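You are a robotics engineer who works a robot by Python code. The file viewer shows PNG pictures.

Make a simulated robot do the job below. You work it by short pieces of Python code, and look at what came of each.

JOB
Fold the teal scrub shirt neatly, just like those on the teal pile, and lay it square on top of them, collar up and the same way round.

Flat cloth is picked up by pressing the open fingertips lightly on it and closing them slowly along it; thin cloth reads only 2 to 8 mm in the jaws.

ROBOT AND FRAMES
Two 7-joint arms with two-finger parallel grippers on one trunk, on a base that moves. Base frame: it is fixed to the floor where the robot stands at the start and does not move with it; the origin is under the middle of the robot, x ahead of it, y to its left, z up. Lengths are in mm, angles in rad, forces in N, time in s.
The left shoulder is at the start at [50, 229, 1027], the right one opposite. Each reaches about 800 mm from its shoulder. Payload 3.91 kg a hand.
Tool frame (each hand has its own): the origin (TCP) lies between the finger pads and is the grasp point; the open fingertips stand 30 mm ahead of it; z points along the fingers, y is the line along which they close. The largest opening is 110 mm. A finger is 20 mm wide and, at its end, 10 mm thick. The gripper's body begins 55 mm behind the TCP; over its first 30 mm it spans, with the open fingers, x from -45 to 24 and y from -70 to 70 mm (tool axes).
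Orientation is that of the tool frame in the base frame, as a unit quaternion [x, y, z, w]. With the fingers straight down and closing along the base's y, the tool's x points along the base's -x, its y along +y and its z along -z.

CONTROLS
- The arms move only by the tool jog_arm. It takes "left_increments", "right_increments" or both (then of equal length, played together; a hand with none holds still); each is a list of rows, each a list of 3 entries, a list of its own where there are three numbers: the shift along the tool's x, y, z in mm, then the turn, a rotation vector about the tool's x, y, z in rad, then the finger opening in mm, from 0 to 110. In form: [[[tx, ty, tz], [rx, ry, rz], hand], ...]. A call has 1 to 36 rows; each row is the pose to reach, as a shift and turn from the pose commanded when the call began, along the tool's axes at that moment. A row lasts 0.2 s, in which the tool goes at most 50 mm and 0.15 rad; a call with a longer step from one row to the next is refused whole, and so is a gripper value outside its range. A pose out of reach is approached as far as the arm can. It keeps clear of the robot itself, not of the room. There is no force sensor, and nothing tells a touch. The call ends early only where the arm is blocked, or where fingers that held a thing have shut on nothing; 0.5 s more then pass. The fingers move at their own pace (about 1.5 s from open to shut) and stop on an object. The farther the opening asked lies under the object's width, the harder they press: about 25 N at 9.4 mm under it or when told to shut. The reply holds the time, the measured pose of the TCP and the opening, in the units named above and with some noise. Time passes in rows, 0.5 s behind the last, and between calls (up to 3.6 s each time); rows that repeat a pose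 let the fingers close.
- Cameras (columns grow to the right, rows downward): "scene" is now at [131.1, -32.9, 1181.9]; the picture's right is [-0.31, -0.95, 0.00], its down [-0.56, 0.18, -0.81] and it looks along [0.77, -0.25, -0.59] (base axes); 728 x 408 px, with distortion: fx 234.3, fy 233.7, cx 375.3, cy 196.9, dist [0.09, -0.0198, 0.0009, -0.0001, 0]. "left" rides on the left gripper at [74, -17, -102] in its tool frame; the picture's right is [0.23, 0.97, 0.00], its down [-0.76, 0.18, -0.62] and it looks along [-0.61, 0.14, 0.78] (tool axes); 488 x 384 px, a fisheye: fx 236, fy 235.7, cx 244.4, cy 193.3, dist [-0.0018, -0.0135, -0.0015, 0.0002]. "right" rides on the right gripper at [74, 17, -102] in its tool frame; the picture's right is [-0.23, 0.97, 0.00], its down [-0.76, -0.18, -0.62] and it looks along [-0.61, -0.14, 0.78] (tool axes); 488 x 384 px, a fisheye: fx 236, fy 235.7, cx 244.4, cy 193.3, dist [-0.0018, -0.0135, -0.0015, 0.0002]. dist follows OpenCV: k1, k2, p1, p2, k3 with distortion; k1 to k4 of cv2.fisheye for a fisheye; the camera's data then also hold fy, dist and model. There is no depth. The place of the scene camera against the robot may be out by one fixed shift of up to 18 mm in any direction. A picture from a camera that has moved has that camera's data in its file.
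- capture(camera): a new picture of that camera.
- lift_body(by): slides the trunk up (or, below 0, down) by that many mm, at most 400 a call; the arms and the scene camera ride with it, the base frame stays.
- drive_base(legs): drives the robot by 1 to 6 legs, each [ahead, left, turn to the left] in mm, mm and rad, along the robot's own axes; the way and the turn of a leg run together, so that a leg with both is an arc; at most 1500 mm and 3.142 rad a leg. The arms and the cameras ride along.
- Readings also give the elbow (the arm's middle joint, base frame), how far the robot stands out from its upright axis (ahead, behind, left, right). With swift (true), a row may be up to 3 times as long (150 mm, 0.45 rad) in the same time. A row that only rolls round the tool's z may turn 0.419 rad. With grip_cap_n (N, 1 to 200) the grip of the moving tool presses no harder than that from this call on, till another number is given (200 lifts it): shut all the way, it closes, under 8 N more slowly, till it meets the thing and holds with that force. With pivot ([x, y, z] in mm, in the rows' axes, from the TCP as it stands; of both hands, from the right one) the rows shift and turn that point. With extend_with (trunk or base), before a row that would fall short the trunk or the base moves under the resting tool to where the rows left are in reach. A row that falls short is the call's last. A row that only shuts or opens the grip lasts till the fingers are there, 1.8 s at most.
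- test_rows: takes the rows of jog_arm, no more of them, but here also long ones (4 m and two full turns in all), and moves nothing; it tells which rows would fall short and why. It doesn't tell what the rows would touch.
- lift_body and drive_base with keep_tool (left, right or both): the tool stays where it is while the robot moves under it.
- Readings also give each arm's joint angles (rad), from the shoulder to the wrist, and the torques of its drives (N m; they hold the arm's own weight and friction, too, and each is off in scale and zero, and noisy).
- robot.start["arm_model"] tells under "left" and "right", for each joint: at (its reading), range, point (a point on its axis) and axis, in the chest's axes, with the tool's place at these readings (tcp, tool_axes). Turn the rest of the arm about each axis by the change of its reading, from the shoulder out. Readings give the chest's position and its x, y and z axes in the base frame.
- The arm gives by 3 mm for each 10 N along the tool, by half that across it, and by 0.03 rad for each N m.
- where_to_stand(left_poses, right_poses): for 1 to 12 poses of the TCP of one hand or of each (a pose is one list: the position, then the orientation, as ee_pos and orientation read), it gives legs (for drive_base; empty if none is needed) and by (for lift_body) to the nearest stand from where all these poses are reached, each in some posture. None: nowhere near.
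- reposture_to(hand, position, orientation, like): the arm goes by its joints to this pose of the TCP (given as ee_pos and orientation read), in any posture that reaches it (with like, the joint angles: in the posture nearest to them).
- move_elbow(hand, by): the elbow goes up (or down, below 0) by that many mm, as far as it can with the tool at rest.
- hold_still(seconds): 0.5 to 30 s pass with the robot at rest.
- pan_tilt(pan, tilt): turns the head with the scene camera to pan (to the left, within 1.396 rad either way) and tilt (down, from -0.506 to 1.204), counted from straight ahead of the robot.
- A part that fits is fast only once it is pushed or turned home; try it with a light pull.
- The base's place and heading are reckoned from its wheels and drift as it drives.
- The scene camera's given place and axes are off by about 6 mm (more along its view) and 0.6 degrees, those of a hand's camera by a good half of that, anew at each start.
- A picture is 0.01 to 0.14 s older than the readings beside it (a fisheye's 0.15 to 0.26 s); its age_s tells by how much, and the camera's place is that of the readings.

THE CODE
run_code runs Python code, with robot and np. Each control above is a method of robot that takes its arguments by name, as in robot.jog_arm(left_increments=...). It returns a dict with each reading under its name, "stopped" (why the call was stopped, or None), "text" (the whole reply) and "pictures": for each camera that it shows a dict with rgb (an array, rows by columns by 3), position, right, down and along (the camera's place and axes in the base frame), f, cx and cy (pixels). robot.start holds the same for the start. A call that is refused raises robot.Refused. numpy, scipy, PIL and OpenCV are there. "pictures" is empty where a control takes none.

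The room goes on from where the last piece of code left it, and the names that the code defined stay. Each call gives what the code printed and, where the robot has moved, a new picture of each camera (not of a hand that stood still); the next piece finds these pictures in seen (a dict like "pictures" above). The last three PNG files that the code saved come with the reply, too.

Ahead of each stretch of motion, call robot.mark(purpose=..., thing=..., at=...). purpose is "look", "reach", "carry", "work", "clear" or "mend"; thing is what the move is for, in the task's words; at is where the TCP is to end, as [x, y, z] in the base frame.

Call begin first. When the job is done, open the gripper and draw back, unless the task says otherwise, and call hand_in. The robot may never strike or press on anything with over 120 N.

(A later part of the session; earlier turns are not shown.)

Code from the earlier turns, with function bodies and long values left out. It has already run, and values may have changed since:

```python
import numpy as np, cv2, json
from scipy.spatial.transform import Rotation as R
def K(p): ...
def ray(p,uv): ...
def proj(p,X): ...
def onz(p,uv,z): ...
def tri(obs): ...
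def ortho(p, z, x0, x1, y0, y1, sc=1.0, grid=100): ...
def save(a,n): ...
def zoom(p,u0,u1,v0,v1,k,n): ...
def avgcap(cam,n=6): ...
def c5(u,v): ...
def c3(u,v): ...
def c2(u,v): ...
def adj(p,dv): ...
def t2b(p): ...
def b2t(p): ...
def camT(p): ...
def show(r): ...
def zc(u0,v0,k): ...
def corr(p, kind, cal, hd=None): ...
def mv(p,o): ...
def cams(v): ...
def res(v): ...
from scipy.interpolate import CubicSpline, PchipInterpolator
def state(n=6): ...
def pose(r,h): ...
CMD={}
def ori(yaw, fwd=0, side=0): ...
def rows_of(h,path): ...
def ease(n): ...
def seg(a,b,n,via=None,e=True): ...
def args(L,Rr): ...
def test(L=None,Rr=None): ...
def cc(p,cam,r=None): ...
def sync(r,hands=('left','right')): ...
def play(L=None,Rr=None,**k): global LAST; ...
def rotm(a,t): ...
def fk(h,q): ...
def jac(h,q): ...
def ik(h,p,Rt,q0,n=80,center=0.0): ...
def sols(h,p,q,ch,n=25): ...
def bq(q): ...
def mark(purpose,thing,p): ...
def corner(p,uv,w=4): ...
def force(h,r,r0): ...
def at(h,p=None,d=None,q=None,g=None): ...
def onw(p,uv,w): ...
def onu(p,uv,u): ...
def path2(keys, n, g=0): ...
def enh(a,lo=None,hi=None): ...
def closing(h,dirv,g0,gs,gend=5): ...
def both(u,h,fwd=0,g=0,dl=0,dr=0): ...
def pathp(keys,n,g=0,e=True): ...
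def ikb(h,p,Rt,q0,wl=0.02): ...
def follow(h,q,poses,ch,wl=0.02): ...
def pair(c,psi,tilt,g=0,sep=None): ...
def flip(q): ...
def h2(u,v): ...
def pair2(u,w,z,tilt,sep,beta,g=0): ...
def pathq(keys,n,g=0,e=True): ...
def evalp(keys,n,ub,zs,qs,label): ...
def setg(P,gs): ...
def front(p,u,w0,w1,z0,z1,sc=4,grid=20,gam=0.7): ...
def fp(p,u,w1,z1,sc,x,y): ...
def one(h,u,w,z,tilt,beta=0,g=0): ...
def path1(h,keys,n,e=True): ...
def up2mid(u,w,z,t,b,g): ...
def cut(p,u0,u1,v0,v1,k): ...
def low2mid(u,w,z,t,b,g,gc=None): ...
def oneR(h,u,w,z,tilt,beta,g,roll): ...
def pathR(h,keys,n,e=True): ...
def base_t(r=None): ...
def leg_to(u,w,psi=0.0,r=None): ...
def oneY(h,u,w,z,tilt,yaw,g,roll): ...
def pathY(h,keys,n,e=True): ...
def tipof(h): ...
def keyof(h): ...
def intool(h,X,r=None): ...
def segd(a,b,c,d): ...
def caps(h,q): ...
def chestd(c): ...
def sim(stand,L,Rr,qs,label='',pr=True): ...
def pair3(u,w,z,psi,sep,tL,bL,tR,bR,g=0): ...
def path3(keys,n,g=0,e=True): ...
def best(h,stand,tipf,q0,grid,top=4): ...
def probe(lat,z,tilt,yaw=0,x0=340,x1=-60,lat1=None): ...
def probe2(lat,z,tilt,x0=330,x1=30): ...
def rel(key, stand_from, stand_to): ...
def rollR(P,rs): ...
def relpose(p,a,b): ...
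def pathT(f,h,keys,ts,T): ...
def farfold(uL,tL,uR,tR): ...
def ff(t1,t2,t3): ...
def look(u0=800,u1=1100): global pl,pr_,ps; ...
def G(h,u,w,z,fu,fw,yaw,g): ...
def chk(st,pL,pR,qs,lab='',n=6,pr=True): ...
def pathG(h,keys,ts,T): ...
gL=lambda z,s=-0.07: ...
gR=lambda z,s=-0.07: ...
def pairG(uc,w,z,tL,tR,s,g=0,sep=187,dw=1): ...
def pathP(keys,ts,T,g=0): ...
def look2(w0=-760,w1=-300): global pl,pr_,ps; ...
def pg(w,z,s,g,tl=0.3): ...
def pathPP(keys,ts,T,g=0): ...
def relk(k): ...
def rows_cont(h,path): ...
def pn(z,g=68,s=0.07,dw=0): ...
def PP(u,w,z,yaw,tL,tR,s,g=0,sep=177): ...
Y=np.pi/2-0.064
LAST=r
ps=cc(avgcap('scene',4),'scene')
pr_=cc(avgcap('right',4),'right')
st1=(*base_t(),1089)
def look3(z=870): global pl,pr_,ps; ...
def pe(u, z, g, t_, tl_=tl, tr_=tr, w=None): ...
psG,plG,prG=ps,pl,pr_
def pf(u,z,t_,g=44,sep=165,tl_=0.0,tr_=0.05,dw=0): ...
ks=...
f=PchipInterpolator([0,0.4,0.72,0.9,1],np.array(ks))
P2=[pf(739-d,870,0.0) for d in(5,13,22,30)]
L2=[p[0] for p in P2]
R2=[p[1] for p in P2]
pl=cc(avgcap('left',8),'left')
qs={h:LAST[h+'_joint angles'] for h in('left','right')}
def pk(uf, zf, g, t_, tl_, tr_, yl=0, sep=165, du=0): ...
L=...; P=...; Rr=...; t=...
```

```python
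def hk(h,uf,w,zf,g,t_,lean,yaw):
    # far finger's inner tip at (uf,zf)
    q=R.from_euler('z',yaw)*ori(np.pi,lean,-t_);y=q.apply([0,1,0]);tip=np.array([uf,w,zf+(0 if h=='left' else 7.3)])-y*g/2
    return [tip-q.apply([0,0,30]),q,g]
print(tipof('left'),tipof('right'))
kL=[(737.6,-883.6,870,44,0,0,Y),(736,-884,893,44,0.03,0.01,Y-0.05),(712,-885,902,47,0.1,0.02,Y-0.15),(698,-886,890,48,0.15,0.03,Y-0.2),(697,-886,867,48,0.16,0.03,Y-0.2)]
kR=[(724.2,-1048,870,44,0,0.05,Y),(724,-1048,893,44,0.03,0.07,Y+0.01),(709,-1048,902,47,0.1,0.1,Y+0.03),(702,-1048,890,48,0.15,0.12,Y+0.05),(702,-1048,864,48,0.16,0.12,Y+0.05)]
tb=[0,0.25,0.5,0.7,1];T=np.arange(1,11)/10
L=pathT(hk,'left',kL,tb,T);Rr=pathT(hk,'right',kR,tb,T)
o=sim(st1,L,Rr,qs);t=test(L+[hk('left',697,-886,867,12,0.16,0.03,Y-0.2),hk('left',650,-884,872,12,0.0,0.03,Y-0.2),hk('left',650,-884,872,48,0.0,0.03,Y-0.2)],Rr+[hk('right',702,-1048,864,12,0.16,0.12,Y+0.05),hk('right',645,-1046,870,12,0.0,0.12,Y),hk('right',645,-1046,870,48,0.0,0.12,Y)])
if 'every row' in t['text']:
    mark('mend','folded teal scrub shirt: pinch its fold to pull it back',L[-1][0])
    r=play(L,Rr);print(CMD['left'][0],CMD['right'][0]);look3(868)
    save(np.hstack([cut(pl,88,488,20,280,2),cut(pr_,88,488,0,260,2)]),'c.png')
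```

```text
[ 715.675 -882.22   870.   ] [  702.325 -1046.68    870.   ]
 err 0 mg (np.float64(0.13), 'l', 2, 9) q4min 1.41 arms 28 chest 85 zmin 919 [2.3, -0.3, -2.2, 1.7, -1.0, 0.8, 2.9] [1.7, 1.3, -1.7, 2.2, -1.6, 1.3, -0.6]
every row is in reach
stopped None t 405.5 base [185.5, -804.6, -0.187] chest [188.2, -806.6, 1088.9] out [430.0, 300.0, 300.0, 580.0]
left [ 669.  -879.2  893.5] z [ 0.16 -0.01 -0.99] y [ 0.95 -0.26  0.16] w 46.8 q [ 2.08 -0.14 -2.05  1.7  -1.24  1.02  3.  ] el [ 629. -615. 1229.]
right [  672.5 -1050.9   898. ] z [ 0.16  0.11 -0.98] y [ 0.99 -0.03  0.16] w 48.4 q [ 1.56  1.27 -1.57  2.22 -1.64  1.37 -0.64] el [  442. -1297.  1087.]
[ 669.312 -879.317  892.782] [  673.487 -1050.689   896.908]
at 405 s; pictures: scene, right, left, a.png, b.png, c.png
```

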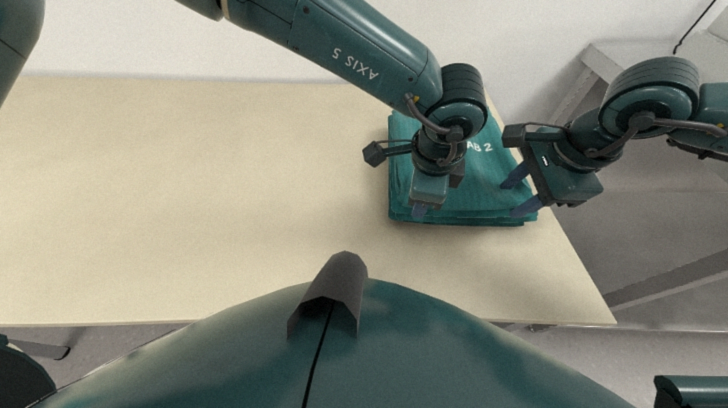

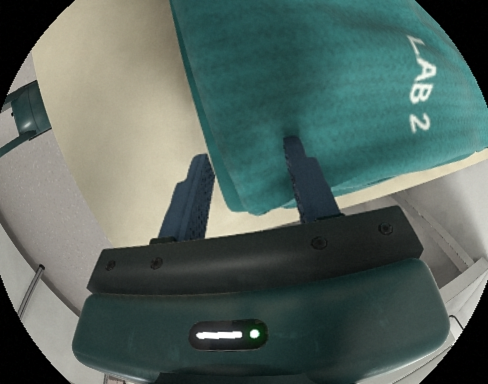

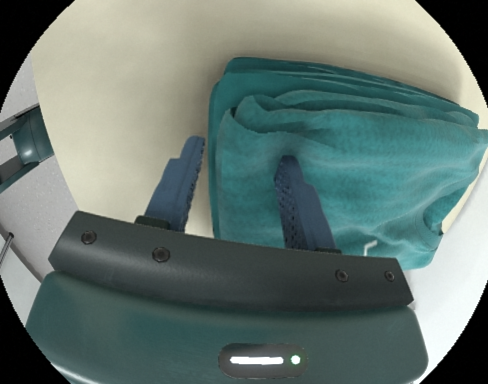

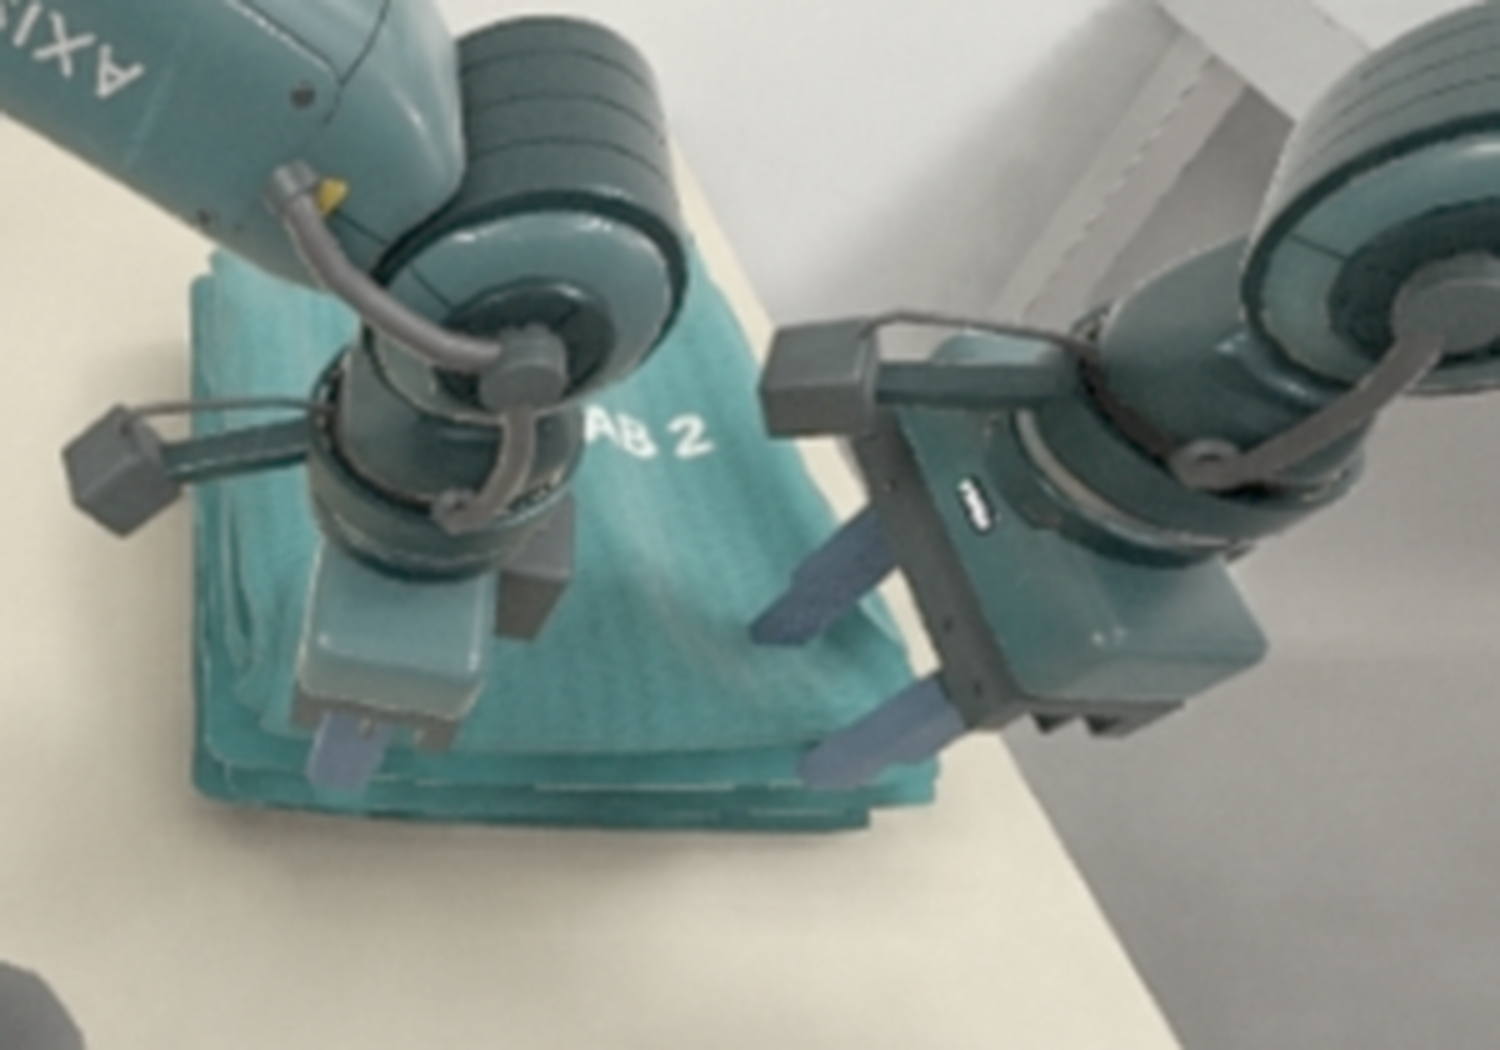

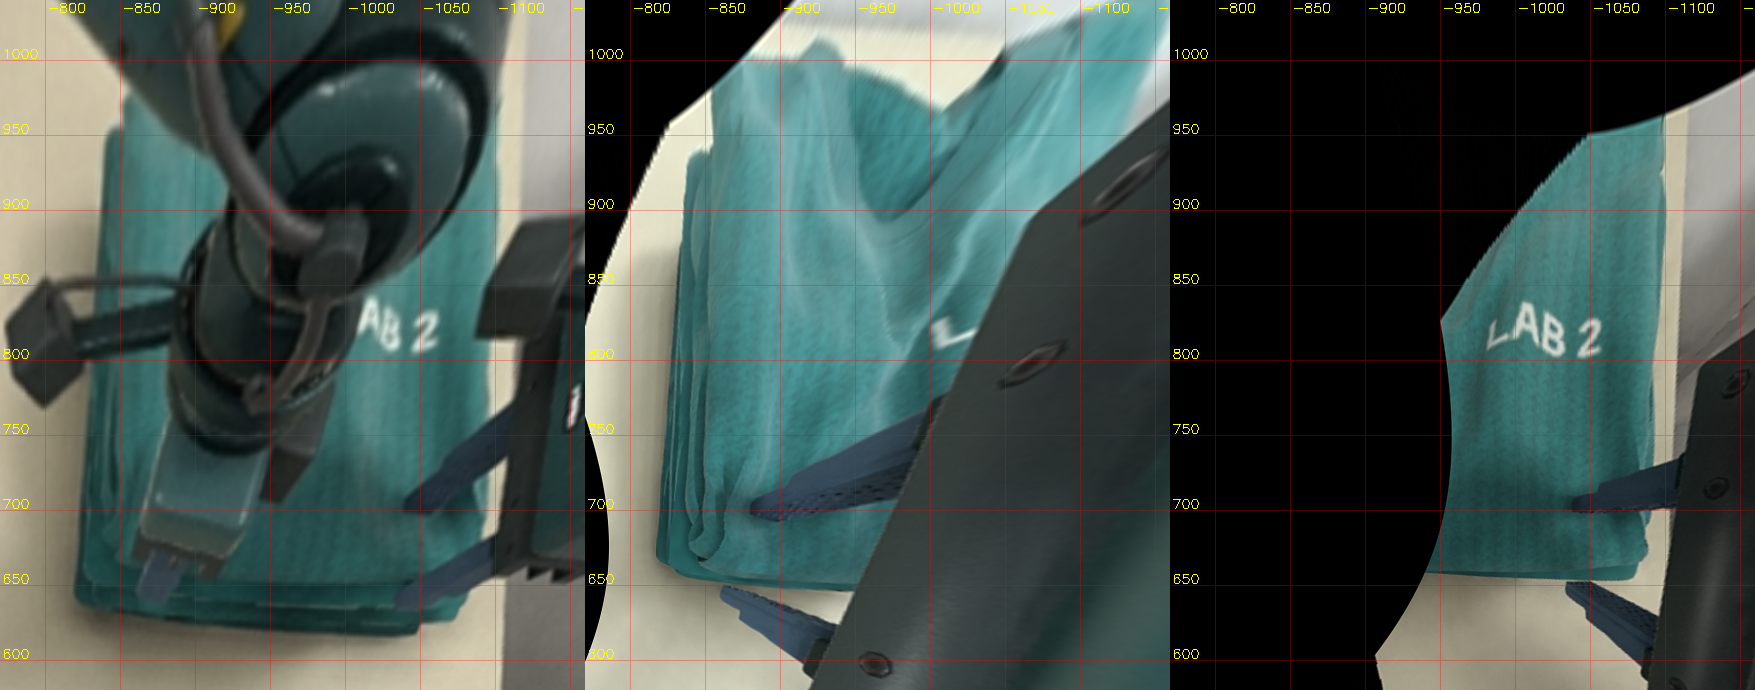

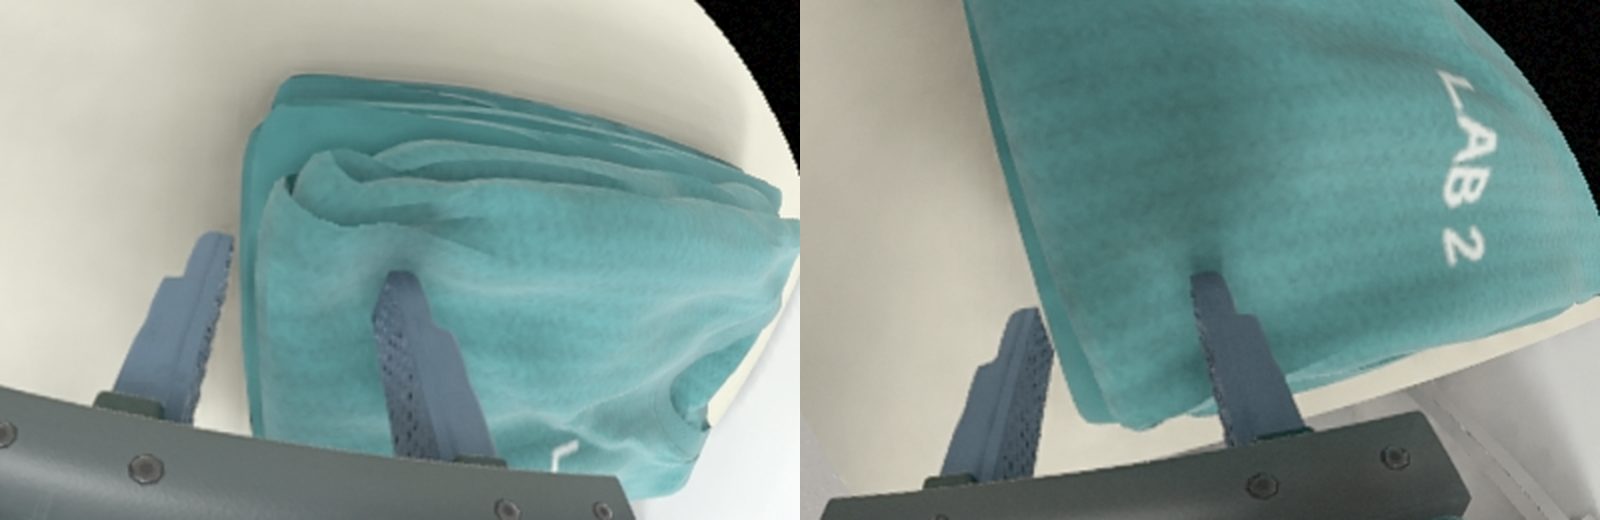

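```python
import inspect
look3(875)
```

```text
at 405 s; pictures: a.png, b.png
```

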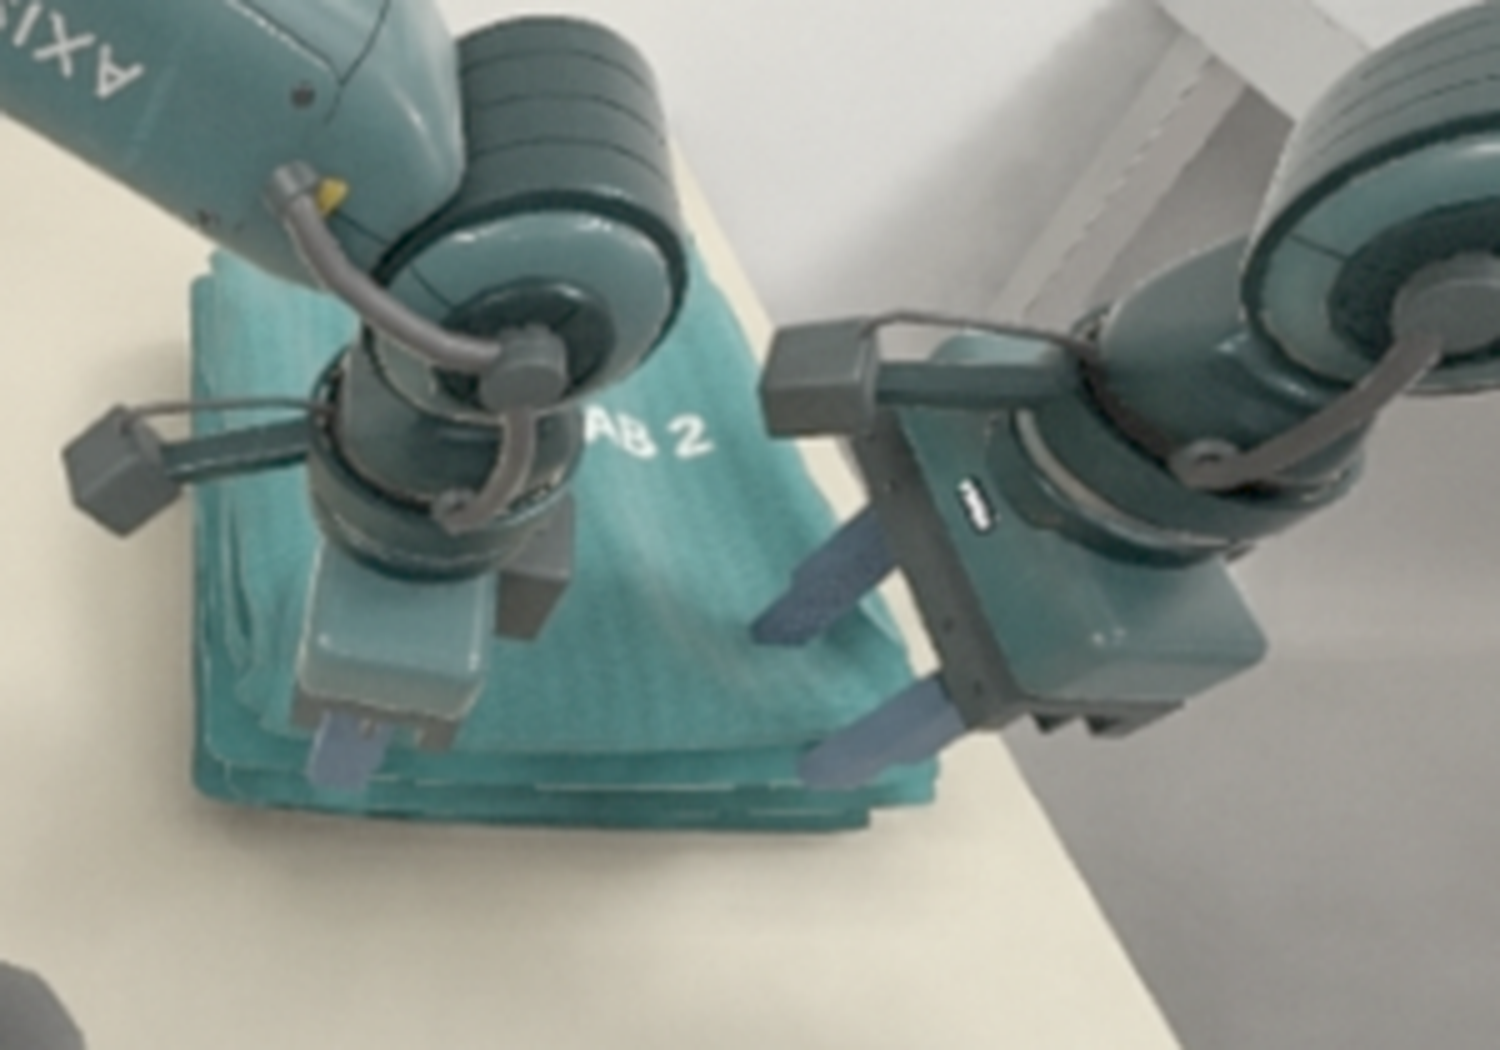

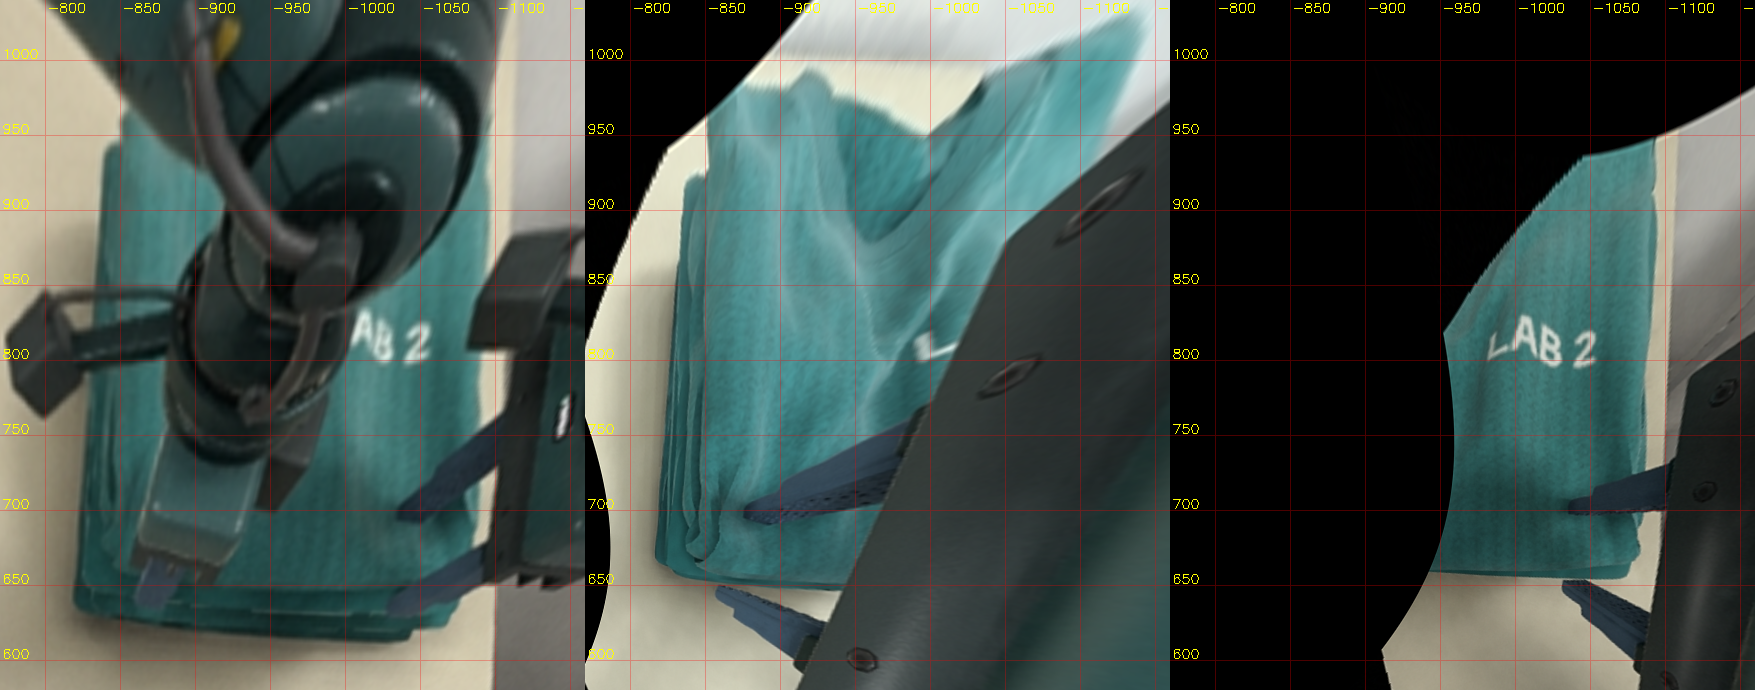

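```python
save(np.hstack([cut(pl,0,488,0,384,2),cut(pr_,0,488,0,384,2)]),'a.png')
print(CMD['left'],CMD['right'],tipof('left'),tipof('right'))
```

```text
[array([ 669.312, -879.317,  892.782]), Rotation.from_matrix(array([[ 0.261,  0.952,  0.162],
                            [ 0.965, -0.262, -0.013],
                            [ 0.03 ,  0.159, -0.987]])), np.float64(48.0)] [array([  673.487, -1050.689,   896.908]), Rotation.from_matrix(array([[ 0.014,  0.987,  0.161],
                            [ 0.993, -0.033,  0.116],
                            [ 0.12 ,  0.158, -0.98 ]])), np.float64(48.0)] [ 674.157 -879.707  863.178] [  678.315 -1047.211   860.204]
at 405 s; pictures: a.png
```

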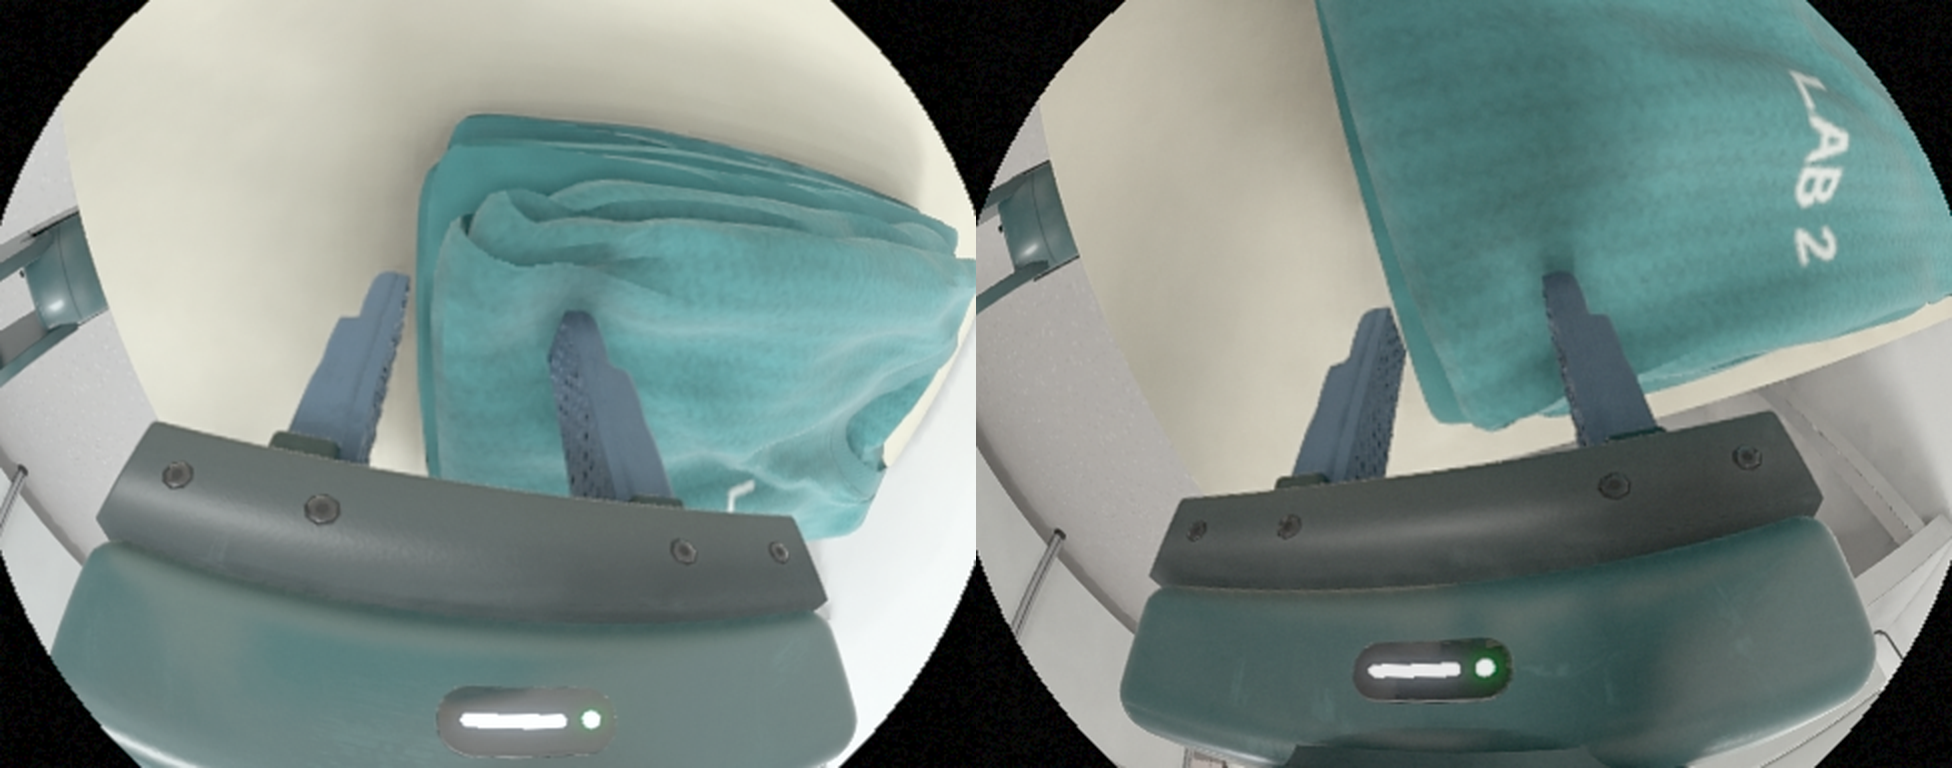

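```python
mark('mend','teal scrub shirt',[690,-885,895])
gs=[42,36,30,24,18,12]
L=[hk('left',697,-886,867,g,0.16,0.03,Y-0.2) for g in gs]
Rr=[hk('right',702,-1048,864,g,0.16,0.12,Y+0.05) for g in gs]
for g in (6,0):
    L.append([L[-1][0],L[-1][1],g]);Rr.append([Rr[-1][0],Rr[-1][1],g])
r=play(L,Rr)
look3(875)
save(np.hstack([cut(pl,0,488,0,384,2),cut(pr_,0,488,0,384,2)]),'c.png')
```

```text
stopped None t 407.9 base [185.5, -804.6, -0.187] chest [187.6, -806.4, 1089.0] out [440.0, 300.0, 300.0, 580.0]
left [ 686.  -884.6  897. ] z [ 0.16 -0.02 -0.99] y [ 0.95 -0.26  0.16] w 7.9 q [ 2.06 -0.14 -2.05  1.63 -1.23  1.04  2.94] el [ 633. -616. 1224.]
right [  690.2 -1051.4   903.4] z [ 0.16  0.11 -0.98] y [ 0.99 -0.03  0.16] w 7.6 q [ 1.56  1.23 -1.56  2.15 -1.63  1.39 -0.66] el [  455. -1292.  1088.]
at 408 s; pictures: scene, right, left, a.png, b.png, c.png
```

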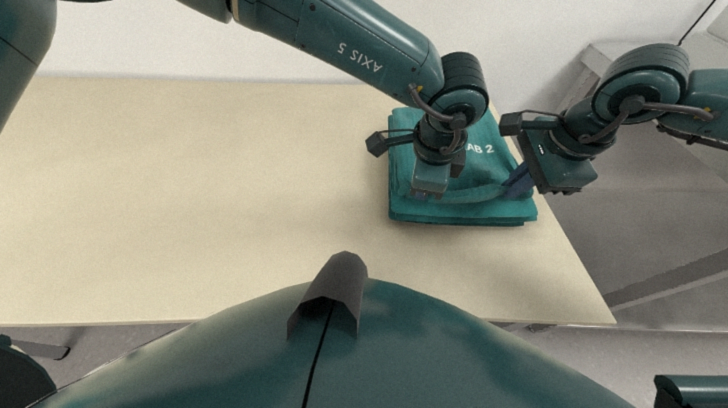

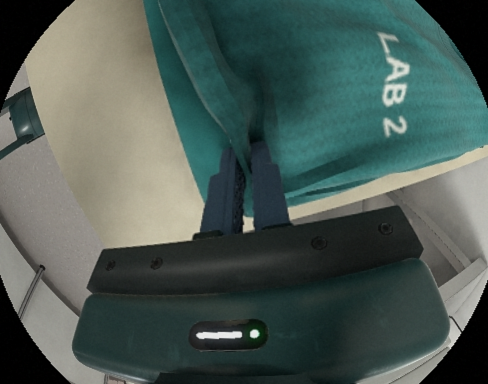

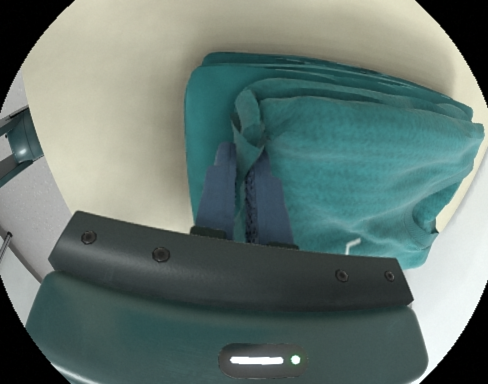

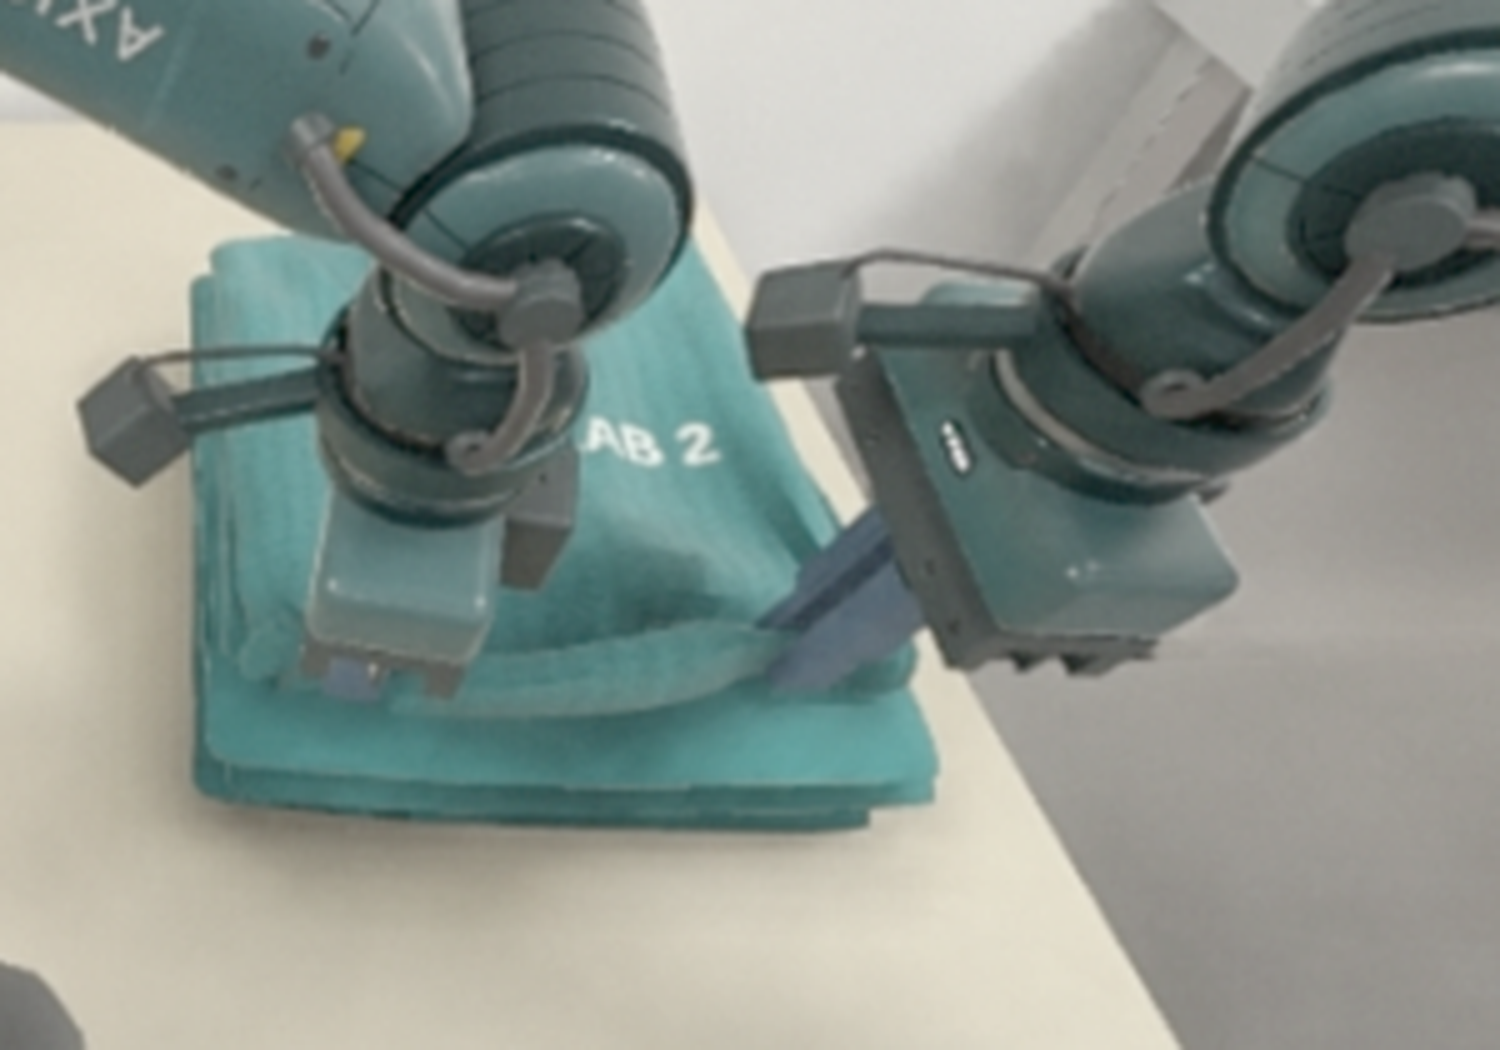

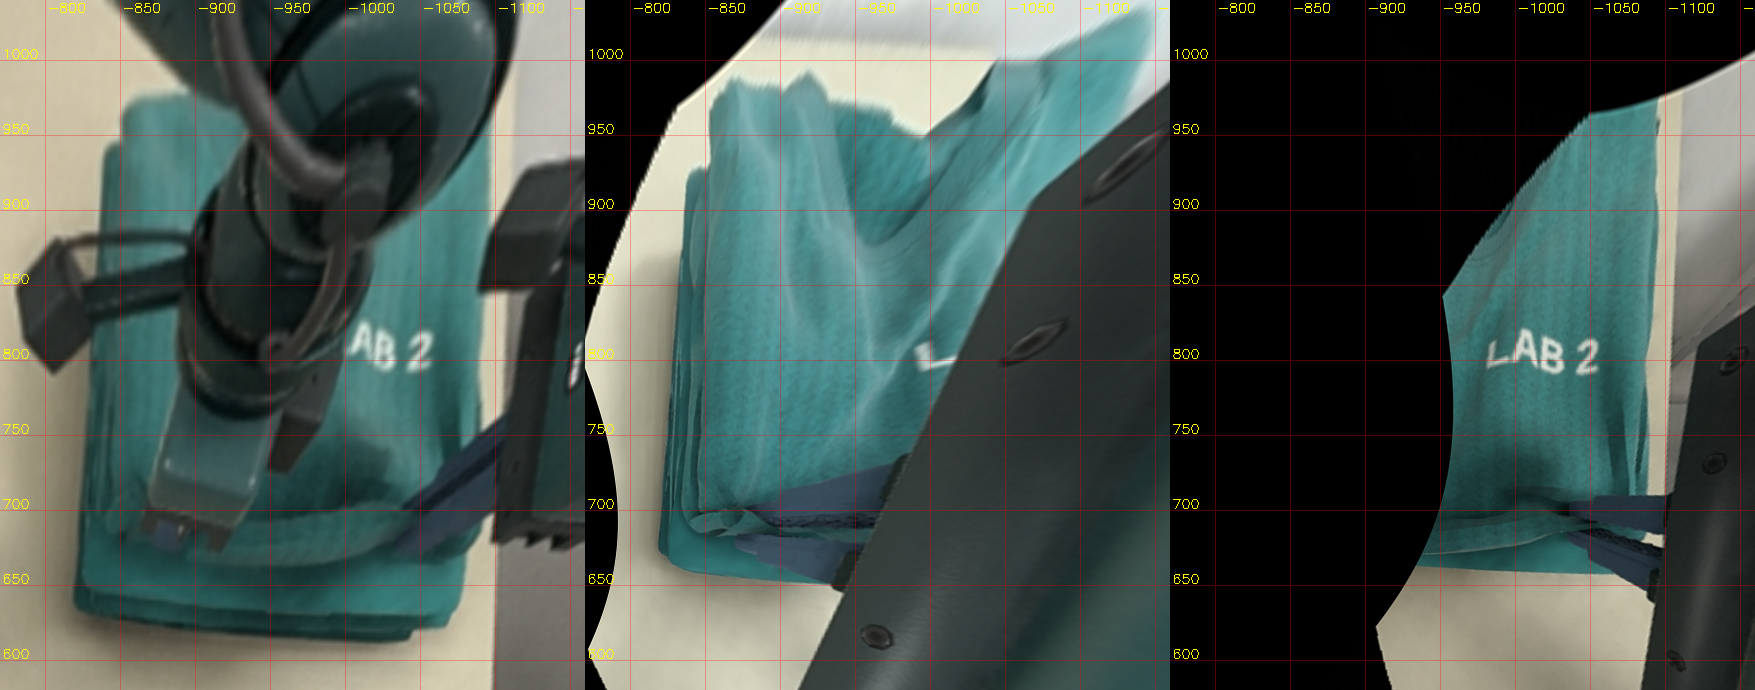

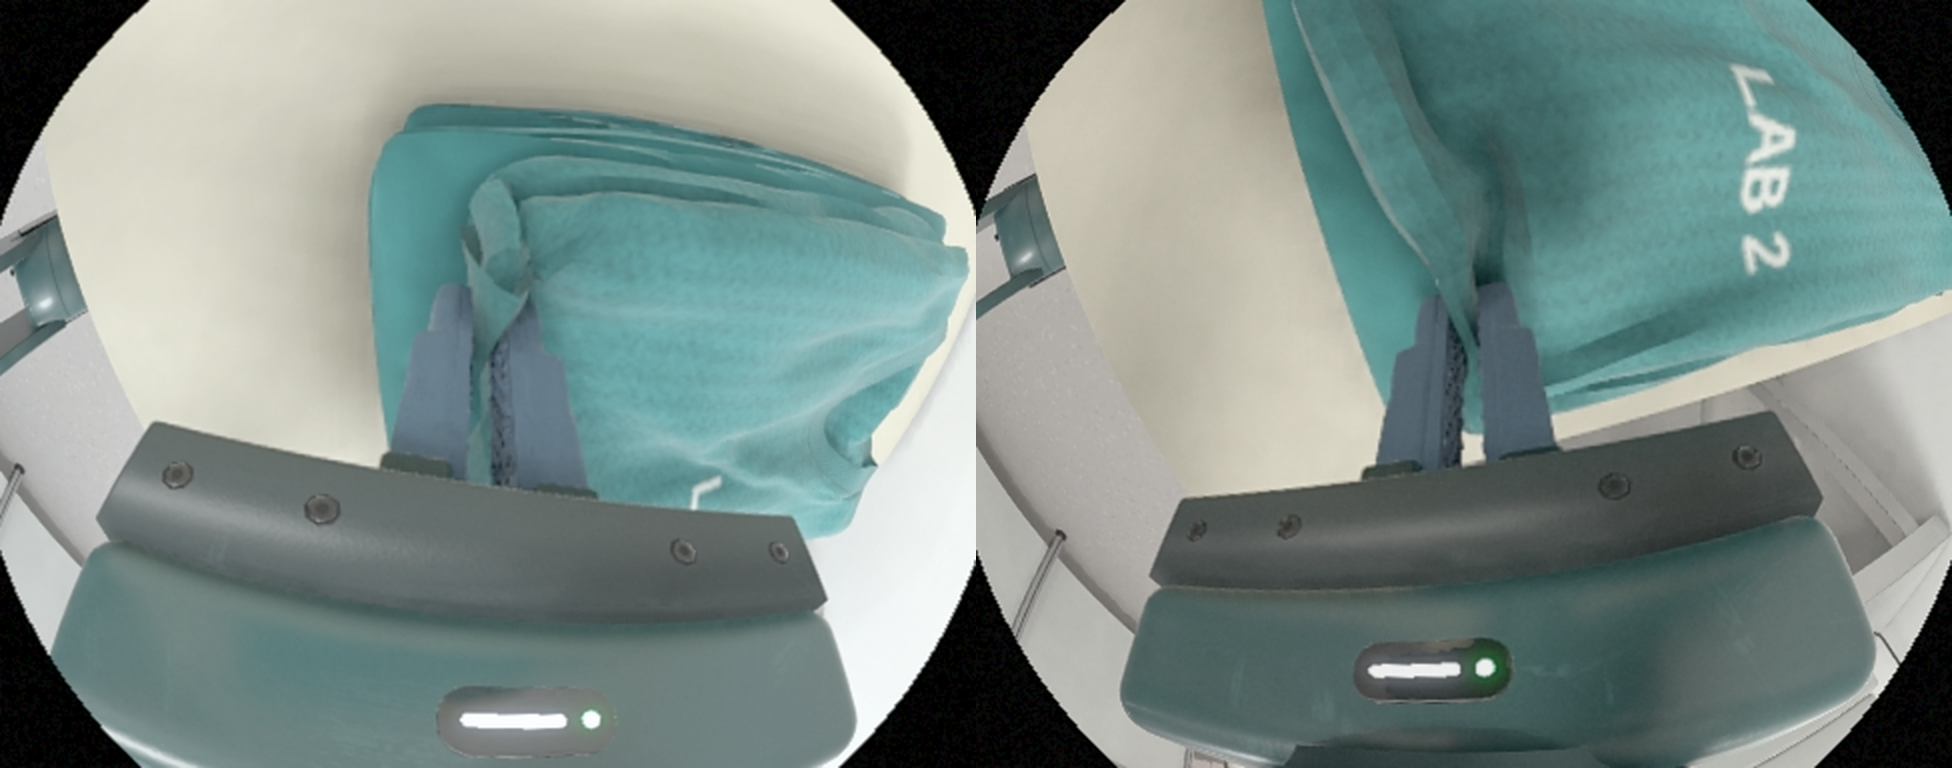

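```python
r0=r
def hkc(h,*a):
    p=hk(h,*a);p[2]=0;return p
Lt=hkc('left',654,-882,873,12,0.0,0.03,Y-0.2);Rt=hkc('right',649,-1047,871,12,0.0,0.12,Y)
L=seg(CMD['left'],Lt,8);Rr=seg(CMD['right'],Rt,8)
t=test(L,Rr)
if 'every row' in t['text']:
    mark('mend','teal scrub shirt',Lt[0])
    r=play(L,Rr)
    print(force('left',r,r0),force('right',r,r0))
    look3(875)
    save(np.hstack([cut(pl,0,488,0,384,2),cut(pr_,0,488,0,384,2)]),'c.png')
```

```text
every row is in reach
stopped None t 409.9 base [185.5, -804.6, -0.187] chest [188.3, -806.7, 1088.9] out [410.0, 300.0, 300.0, 580.0]
left [ 647.  -881.4  903.8] z [ 0.01  0.02 -1.  ] y [ 0.96 -0.26  0.  ] w 7.8 q [ 2.04 -0.13 -1.99  1.65 -1.1   1.13  2.91] el [ 635. -613. 1219.]
right [  642.7 -1050.5   908.6] z [ 0.    0.12 -0.99] y [ 1.   -0.06 -0.  ] w 6.8 q [ 1.57  1.28 -1.53  2.22 -1.48  1.5  -0.6 ] el [  441. -1297.  1089.]
[ 1.5  0.4 -2.7] [ 4.1  1.8 -7.2]
at 410 s; pictures: scene, right, left, a.png, b.png, c.png
```

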